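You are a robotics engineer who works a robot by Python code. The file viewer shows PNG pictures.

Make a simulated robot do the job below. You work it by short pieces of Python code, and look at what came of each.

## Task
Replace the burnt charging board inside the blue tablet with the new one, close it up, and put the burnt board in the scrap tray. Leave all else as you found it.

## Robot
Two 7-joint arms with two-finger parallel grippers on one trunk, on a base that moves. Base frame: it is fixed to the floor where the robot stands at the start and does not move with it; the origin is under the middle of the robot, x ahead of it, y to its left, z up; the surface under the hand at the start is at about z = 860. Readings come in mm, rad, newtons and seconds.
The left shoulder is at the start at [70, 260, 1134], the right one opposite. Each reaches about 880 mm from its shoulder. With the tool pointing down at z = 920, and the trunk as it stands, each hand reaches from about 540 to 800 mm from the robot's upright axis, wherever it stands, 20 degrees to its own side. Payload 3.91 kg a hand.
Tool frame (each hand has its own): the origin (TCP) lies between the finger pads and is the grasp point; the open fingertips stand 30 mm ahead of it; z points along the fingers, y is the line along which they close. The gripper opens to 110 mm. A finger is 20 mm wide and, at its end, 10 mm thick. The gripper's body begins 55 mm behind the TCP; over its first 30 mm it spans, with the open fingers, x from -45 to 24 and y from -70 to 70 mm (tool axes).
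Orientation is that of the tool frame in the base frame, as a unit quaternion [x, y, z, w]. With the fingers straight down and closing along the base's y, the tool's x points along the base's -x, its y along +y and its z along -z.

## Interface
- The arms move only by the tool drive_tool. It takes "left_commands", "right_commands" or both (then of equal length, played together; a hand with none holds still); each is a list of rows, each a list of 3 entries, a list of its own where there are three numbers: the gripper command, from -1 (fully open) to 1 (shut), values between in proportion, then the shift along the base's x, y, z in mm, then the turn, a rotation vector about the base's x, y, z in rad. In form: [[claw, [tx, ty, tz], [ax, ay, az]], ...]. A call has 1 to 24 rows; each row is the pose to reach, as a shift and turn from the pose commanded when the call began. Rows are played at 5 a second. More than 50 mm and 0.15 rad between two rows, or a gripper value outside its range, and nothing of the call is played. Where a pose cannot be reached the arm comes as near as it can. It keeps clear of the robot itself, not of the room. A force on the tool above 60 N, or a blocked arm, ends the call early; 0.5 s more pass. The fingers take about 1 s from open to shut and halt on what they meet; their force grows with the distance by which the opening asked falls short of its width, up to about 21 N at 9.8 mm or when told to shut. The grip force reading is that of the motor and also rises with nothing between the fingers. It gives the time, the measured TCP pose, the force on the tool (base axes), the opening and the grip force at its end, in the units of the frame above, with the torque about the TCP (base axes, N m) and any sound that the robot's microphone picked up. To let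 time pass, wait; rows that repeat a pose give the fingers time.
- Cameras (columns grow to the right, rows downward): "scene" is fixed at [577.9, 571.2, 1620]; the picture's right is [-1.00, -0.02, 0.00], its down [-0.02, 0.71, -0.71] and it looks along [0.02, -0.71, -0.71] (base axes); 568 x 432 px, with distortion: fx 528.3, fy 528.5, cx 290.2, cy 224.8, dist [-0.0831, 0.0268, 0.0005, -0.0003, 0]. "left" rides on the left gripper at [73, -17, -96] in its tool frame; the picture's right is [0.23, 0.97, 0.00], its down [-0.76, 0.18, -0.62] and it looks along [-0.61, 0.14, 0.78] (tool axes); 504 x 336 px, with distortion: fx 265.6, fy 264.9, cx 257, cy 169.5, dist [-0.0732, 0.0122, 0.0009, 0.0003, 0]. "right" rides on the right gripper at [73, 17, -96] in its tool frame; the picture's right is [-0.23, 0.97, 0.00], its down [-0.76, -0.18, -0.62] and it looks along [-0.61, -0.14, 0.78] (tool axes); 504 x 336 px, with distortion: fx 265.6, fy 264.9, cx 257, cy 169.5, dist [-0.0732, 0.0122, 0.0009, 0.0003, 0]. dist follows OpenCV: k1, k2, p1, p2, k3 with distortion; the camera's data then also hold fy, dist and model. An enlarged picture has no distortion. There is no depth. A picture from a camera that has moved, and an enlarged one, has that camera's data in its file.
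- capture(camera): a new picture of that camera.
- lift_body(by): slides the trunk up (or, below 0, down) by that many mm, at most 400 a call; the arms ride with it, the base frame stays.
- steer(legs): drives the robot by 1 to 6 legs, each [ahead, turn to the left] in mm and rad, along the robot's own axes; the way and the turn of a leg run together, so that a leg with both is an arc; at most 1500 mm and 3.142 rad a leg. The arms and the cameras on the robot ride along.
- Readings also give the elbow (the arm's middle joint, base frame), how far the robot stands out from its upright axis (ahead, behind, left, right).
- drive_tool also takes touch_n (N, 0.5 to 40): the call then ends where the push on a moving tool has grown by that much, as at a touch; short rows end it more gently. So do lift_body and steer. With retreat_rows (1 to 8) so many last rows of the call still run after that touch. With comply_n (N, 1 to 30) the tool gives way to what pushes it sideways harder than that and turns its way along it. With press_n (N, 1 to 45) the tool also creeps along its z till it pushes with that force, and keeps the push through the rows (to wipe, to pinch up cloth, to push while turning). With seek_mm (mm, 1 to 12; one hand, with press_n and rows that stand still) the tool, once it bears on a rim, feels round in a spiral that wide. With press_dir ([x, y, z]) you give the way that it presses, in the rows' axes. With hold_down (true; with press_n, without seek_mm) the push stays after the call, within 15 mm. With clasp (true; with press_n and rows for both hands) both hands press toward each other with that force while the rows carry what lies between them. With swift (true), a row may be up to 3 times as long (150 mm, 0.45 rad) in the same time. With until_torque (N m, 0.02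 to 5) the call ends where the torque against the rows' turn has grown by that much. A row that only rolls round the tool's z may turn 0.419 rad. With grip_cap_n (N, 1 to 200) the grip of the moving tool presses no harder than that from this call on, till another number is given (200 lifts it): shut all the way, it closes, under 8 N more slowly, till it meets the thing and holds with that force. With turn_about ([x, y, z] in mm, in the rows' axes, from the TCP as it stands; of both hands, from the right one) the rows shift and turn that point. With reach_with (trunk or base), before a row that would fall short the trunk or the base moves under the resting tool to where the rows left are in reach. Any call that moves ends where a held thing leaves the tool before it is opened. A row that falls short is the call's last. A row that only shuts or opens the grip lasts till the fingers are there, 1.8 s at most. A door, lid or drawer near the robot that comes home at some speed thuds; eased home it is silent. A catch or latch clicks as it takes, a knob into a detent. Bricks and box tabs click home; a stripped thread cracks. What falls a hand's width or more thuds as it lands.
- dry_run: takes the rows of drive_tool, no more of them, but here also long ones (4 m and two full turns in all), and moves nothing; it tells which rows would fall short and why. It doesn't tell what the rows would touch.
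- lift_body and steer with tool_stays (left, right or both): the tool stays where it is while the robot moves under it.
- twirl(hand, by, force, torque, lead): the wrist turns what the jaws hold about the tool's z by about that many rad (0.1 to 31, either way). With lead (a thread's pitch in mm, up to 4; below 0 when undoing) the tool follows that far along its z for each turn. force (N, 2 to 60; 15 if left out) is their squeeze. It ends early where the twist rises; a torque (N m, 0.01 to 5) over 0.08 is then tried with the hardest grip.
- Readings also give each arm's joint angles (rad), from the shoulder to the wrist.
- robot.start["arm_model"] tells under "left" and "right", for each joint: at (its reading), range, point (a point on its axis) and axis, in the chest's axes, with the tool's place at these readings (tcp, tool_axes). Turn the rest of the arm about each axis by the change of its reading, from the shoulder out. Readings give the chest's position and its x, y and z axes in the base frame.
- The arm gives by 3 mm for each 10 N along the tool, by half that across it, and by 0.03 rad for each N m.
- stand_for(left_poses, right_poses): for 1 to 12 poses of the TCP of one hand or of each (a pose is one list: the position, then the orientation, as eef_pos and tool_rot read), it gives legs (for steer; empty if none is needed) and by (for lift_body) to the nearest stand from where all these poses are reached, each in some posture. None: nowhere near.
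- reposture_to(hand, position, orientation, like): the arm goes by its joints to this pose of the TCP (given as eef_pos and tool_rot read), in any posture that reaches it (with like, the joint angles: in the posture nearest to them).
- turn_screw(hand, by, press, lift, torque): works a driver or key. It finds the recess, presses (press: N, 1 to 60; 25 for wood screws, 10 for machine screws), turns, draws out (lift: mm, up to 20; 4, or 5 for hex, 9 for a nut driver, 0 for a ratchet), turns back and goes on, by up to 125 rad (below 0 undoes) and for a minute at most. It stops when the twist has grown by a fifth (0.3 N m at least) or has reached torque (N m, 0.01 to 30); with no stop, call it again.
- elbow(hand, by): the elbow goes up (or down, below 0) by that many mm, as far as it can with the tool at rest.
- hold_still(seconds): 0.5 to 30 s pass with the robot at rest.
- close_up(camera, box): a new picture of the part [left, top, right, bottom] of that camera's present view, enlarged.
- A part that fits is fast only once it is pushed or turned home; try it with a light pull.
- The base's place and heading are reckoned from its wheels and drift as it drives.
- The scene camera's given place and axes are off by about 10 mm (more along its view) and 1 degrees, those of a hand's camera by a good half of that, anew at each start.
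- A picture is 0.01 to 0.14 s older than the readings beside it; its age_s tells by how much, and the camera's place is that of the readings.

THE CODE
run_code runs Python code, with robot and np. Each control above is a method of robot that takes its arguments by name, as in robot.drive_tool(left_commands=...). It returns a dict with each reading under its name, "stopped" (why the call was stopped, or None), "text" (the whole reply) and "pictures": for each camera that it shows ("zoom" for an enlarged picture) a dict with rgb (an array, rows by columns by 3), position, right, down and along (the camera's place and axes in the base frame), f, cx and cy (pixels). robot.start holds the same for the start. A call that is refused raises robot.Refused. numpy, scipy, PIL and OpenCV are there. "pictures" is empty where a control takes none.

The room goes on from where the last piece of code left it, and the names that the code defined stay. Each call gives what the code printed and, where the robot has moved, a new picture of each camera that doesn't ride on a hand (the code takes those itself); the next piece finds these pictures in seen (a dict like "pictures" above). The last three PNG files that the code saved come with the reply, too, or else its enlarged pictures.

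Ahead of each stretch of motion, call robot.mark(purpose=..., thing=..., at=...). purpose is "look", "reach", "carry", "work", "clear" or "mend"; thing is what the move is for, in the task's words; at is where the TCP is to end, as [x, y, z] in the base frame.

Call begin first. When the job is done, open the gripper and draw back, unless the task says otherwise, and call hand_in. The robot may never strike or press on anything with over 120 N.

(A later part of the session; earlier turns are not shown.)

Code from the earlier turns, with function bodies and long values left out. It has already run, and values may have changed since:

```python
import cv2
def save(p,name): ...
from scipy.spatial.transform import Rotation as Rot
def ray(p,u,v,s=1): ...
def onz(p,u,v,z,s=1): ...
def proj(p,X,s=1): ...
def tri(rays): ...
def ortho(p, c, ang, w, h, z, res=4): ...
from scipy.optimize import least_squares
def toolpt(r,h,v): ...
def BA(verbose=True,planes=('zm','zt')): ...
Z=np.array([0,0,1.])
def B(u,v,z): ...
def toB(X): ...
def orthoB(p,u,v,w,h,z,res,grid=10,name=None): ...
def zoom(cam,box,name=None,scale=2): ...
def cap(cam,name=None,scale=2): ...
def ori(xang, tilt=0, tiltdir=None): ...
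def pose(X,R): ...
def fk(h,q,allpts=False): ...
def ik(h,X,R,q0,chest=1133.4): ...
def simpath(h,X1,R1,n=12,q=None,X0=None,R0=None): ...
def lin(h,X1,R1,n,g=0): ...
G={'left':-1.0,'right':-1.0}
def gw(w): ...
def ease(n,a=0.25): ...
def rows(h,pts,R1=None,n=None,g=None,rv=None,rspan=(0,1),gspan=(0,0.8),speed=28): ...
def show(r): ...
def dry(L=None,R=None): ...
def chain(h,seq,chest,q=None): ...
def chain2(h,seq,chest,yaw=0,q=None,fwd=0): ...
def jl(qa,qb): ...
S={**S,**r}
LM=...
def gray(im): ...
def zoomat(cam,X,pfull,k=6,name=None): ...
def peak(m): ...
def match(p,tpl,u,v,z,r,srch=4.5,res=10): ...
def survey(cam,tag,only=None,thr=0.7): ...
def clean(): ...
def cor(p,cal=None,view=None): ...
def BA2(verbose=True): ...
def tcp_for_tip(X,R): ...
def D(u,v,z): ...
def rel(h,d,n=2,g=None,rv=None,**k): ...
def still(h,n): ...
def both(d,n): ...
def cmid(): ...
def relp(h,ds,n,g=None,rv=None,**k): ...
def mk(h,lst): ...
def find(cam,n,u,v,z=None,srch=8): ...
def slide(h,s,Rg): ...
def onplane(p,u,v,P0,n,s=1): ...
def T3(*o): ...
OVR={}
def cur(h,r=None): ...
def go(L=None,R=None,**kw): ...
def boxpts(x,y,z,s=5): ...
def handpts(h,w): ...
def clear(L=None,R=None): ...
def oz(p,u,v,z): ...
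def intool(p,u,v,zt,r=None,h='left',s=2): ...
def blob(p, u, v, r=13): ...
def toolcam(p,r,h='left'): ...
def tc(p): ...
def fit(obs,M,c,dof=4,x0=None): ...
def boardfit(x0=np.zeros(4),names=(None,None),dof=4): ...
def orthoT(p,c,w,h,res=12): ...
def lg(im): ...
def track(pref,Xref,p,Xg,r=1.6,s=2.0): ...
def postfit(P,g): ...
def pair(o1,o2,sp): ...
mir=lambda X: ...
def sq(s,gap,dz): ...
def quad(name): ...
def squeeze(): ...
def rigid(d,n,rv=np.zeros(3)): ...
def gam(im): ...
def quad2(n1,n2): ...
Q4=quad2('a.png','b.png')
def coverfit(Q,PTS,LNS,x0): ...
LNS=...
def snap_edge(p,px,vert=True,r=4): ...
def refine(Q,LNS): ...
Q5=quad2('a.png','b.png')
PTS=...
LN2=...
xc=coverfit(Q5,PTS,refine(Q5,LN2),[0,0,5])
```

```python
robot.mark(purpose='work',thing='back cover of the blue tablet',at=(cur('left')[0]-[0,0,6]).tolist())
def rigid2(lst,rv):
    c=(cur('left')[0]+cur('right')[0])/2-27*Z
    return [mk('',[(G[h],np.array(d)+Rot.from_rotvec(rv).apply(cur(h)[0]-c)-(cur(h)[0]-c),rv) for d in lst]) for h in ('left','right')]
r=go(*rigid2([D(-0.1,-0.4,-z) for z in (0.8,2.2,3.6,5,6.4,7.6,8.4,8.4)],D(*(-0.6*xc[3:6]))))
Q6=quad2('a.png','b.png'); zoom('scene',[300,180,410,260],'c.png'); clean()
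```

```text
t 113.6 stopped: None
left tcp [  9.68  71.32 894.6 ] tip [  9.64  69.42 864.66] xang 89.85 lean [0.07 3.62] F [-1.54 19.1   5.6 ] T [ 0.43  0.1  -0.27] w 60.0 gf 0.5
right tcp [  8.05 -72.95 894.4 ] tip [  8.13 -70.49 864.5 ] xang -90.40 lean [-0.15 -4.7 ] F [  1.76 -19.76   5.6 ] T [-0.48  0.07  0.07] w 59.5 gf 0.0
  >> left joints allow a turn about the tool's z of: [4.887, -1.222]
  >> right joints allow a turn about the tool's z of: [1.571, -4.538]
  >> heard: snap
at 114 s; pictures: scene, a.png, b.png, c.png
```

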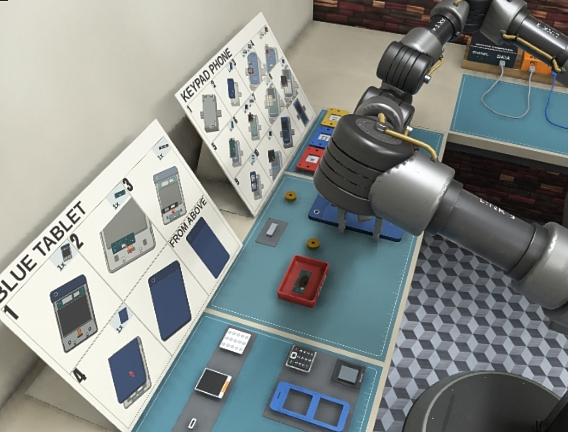

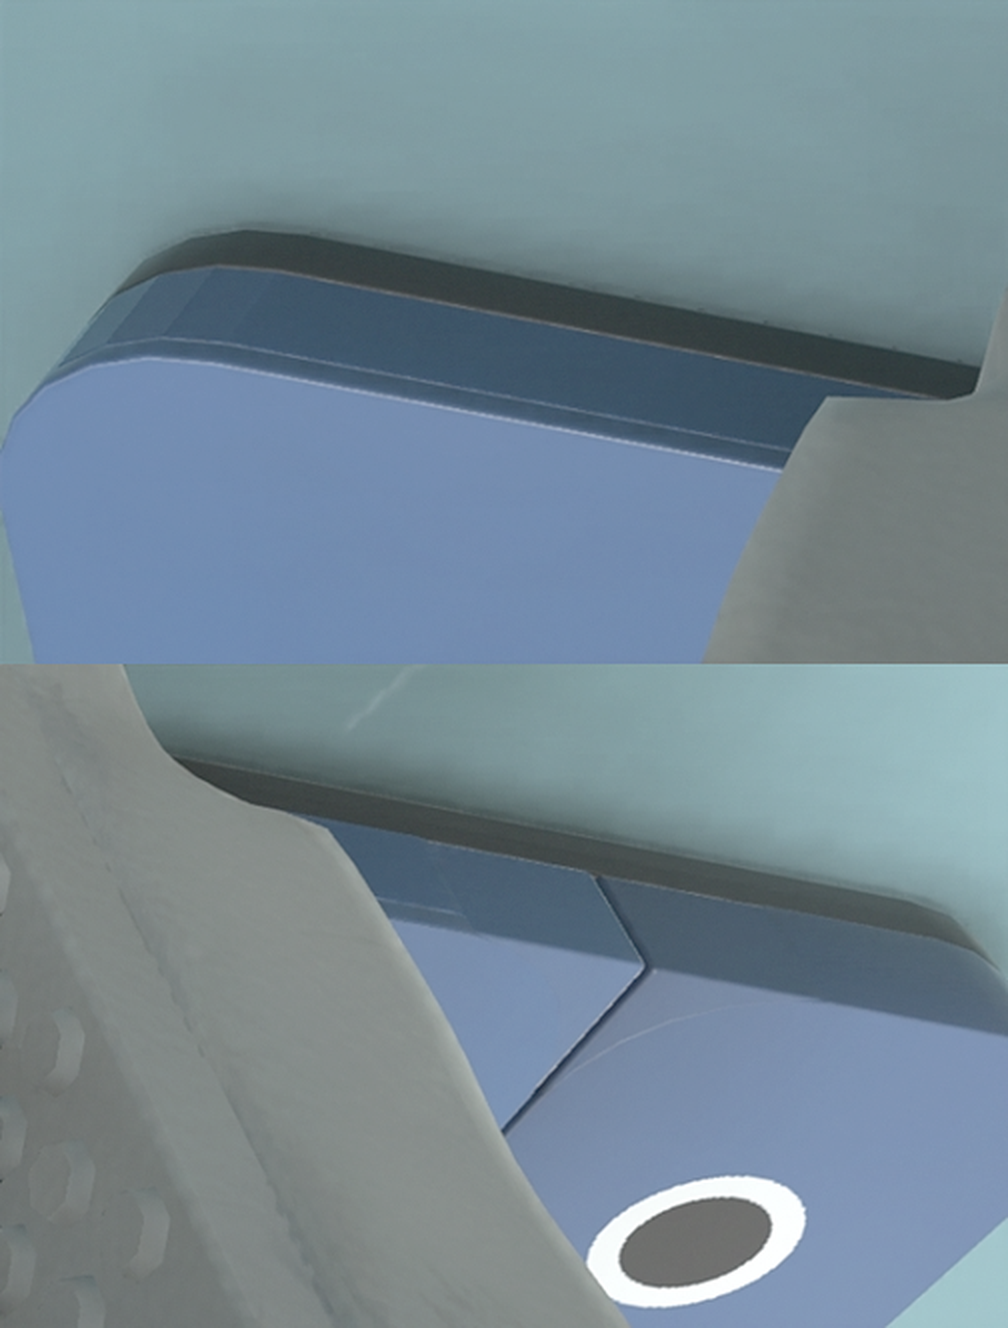

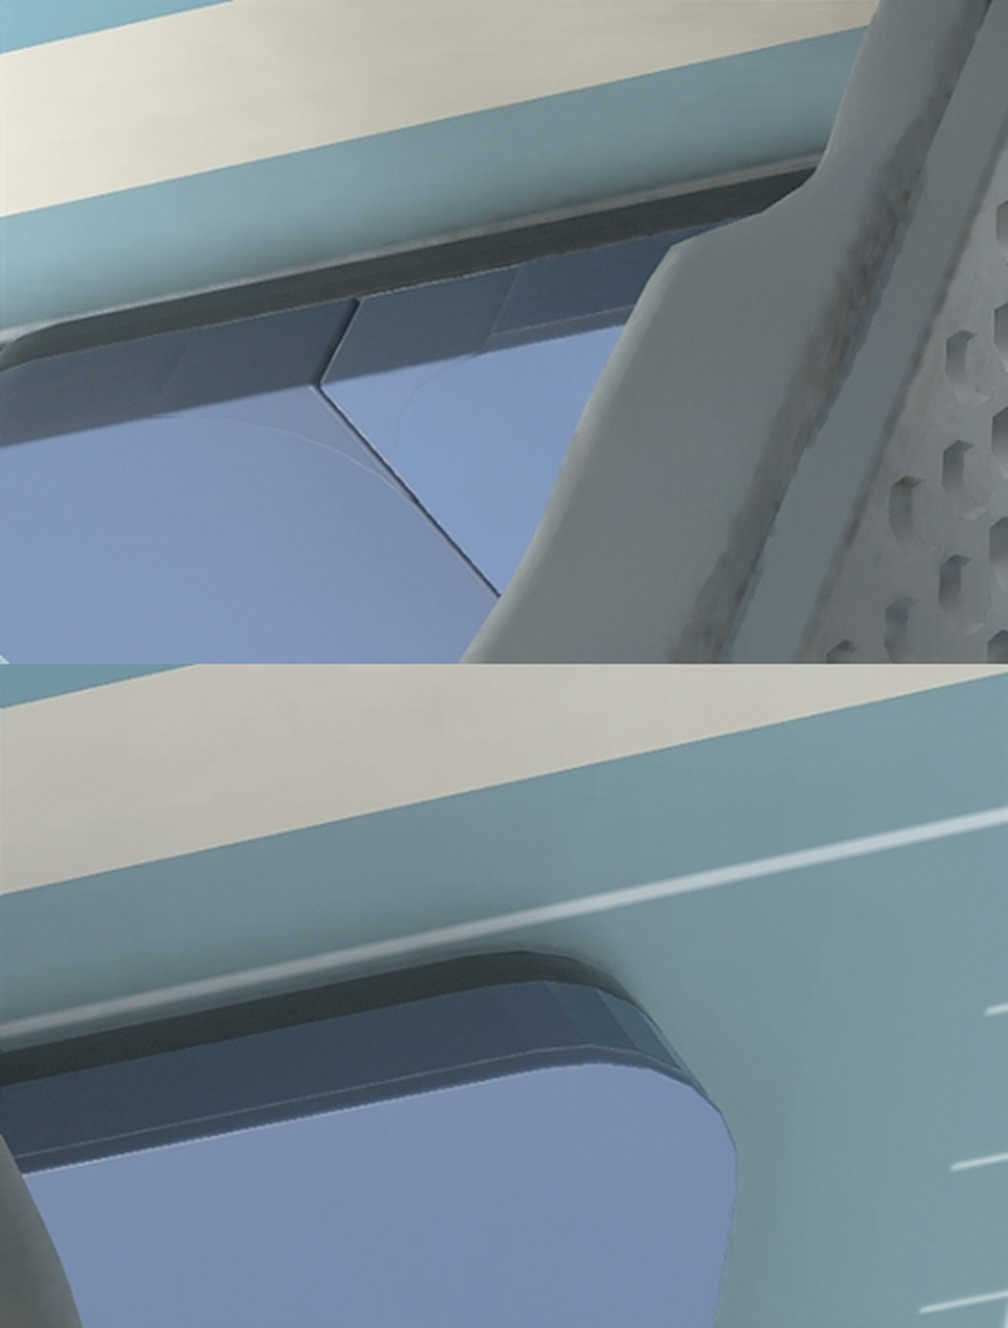

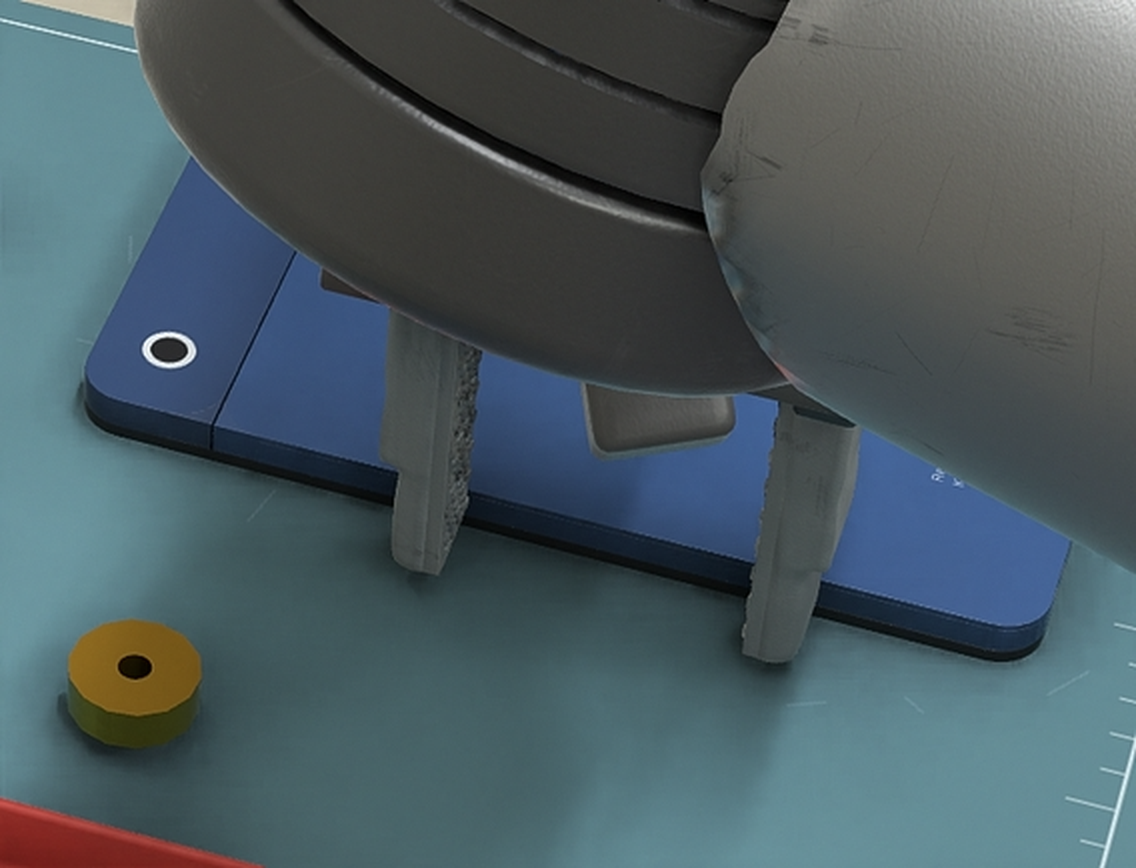

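```python
off=find('scene','cam',108,42); print(off)
r=go(*both(D(0,0,6.5),4))
Q7=quad('a.png'); zoom('scene',[300,180,410,260],'c.png'); clean()
```

```text
[ 0.99 24.32 -0.87]
t 114.8 stopped: None
left tcp [  9.21  70.53 897.8 ] tip [  9.2   68.68 867.86] xang 89.85 lean [0.   3.53] F [-1.28 18.34 -1.5 ] T [ 0.45  0.04 -0.32] w 59.9 gf 0.7
right tcp [  7.95 -72.66 897.8 ] tip [  8.   -70.25 867.9 ] xang -90.41 lean [-0.09 -4.6 ] F [  1.73 -18.4   -2.5 ] T [-0.56  0.02  0.12] w 59.5 gf 0.2
  >> left joints allow a turn about the tool's z of: [5.061, -1.222]
  >> right joints allow a turn about the tool's z of: [1.571, -4.538]
at 115 s; pictures: scene, a.png, c.png
```

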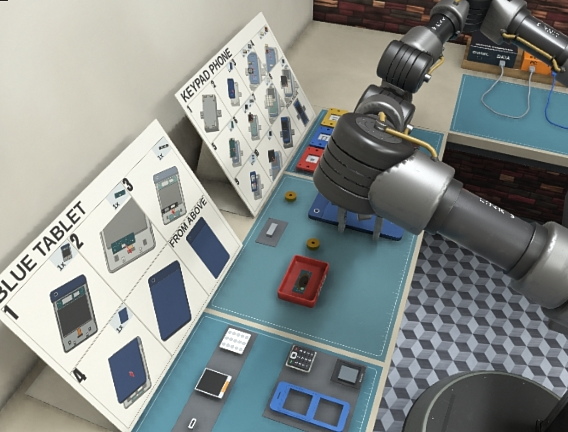

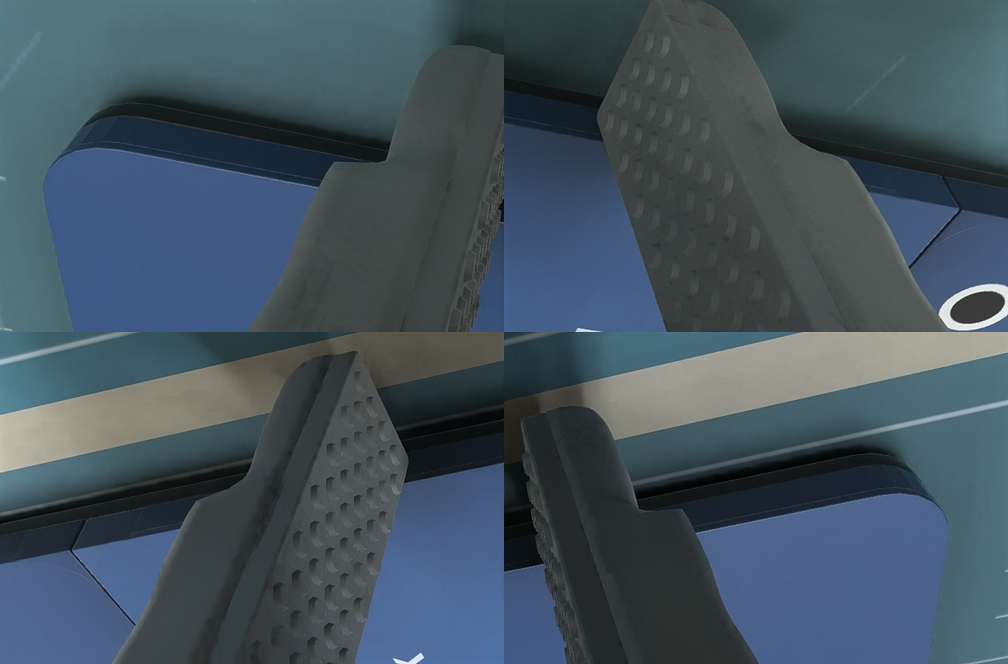

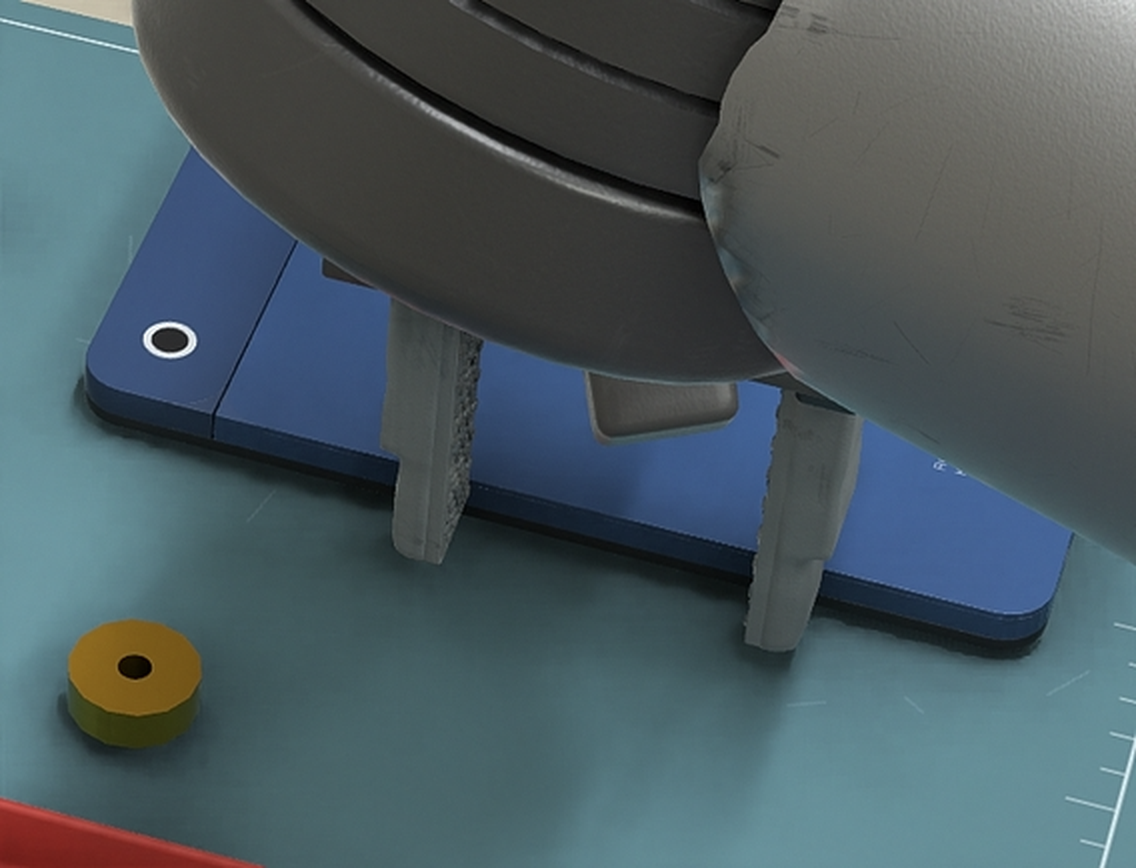

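```python
robot.mark(purpose='mend',thing='blue tablet',at=(cur('left')[0]+D(-24,0.8,-3.5)).tolist())
ds=[D(-20,0.7,0),D(-24,0.8,-4.8)]
r=go(relp('left',ds,7),relp('right',ds,7))
fz=S['left_ft_force'][2]+S['right_ft_force'][2]; print(fz)
if fz>-2 and 'heard' not in r['text']:
    XL=B(-100,150,1020); XR=B(-50,-160,1020)
    robot.mark(purpose='clear',thing='blue tablet',at=XL.tolist())
    def away(h,s,X):
        a=cur(h)[0]; pre=mk('',[(G[h],D(0,s*d,0),[0,0,0]) for d in (3,8,13)])
        OVR[h]=(a+D(0,13*s,0),cur(h)[1]); rw=rows(h,[a+D(0,26*s,22),X],rv=np.zeros(3),n=9,g=-1,gspan=(0.2,0.9)); OVR.pop(h)
        return pre+[[g,(np.array(d)+D(0,13*s,0)).tolist(),rv] for g,d,rv in rw]
    L,R=away('left',1,XL),away('right',-1,XR); t=robot.dry_run(left_commands=L,right_commands=R)['text']; print(t)
    if 'every row' in t: r=go(L,R)
pE=zoom('scene',[310,175,430,255],'a.png'); zoom('scene',[240,170,440,320],'b.png'); cap('right','c.png'); clean()
print([find('scene',n,*LM[n][0]) for n in ('cam','H','txtL')]); clean()
```

```text
t 116.5 stopped: None
left tcp [-13.06  72.47 894.8 ] tip [-12.98  70.63 864.86] xang 89.84 lean [-0.16  3.5 ] F [ 0.11 18.28  3.  ] T [ 0.46 -0.02 -0.3 ] w 60.2 gf 0.0
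right tcp [-15.67 -71.39 893.7 ] tip [-15.58 -69.01 863.79] xang -90.40 lean [-0.18 -4.54] F [  2.14 -19.64   2.5 ] T [-0.49  0.02  0.08] w 59.5 gf 0.0
  >> left joints allow a turn about the tool's z of: [5.061, -1.222]
  >> right joints allow a turn about the tool's z of: [1.571, -4.538]
5.5
every row is in reach
t 119.4 stopped: None
left tcp [-101.23  142.2  1018.9 ] tip [-101.    139.54  989.02] xang 90.15 lean [-0.43  5.1 ] F [ 0.38 -0.19 -0.3 ] T [-0.01 -0.03 -0.04] w 108.1 gf 0.0
right tcp [ -50.79 -152.41 1020.2 ] tip [ -50.86 -149.25  990.37] xang -90.51 lean [ 0.14 -6.04] F [ 0.32  0.   -0.2 ] T [ 0.03  0.   -0.02] w 107.7 gf 0.1
  >> left joints allow a turn about the tool's z of: [5.061, -0.873]
  >> right joints allow a turn about the tool's z of: [1.571, -4.363]
[array([1.  , 0.66, 0.26]), array([0.99, 0.38, 0.78]), array([0.96, 0.38, 1.26])]
at 119 s; pictures: scene, a.png, b.png, c.png
```

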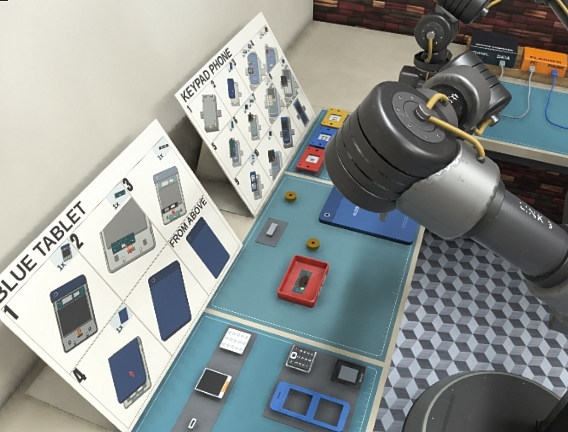

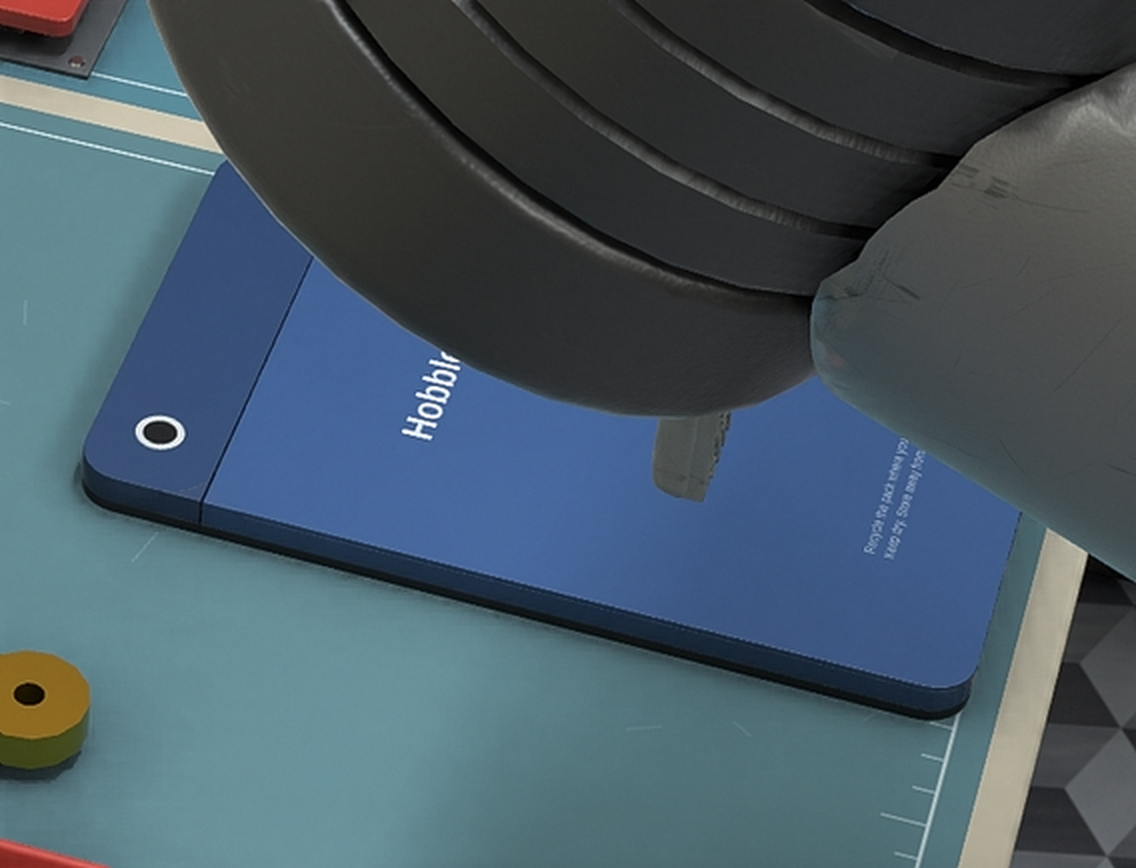

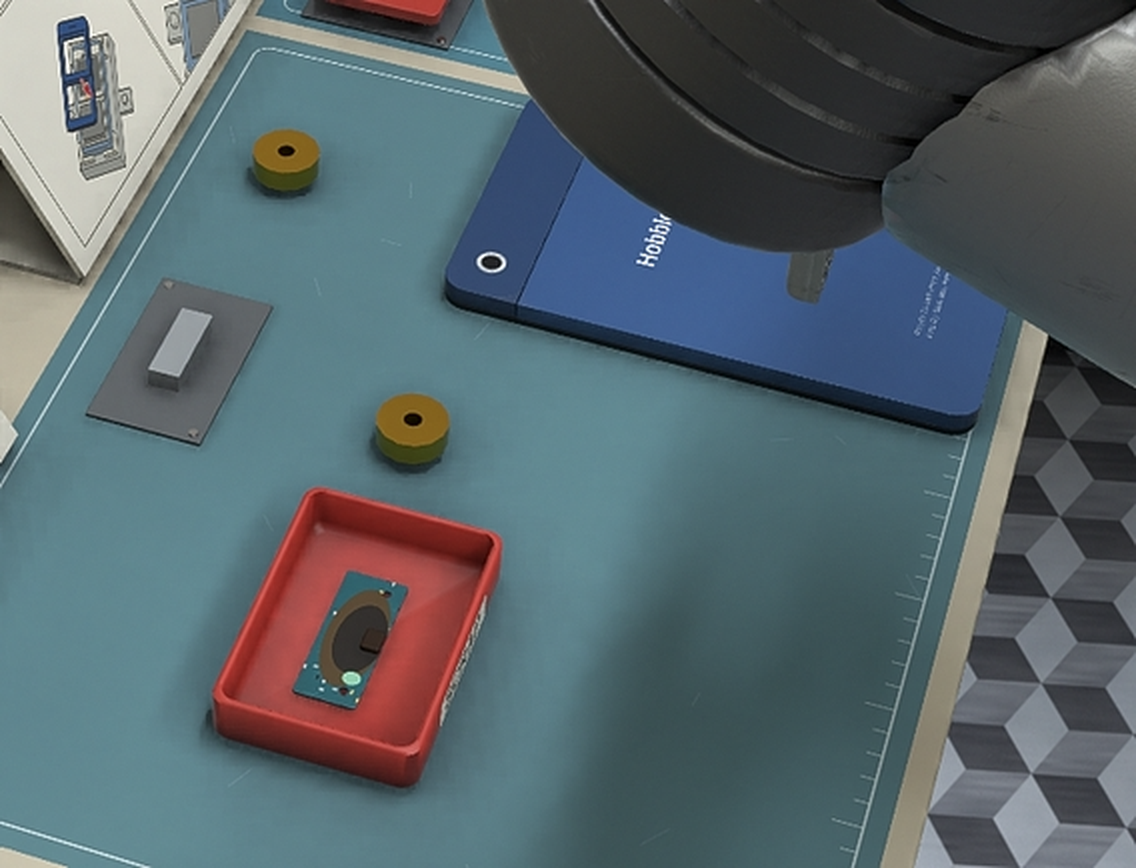

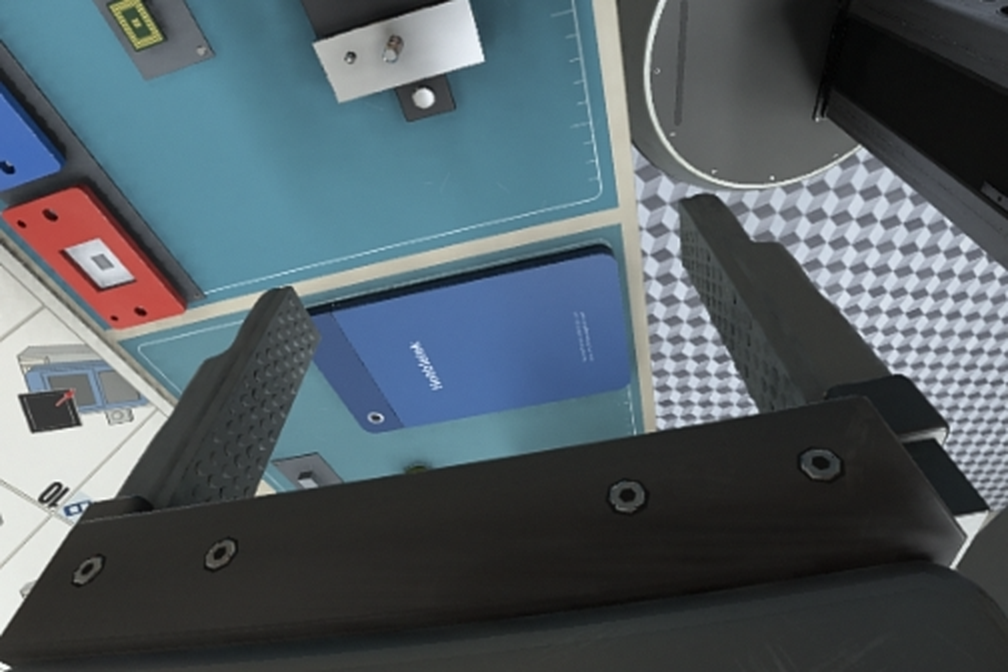

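Request:
hand_in()

```text
Handed in.
```

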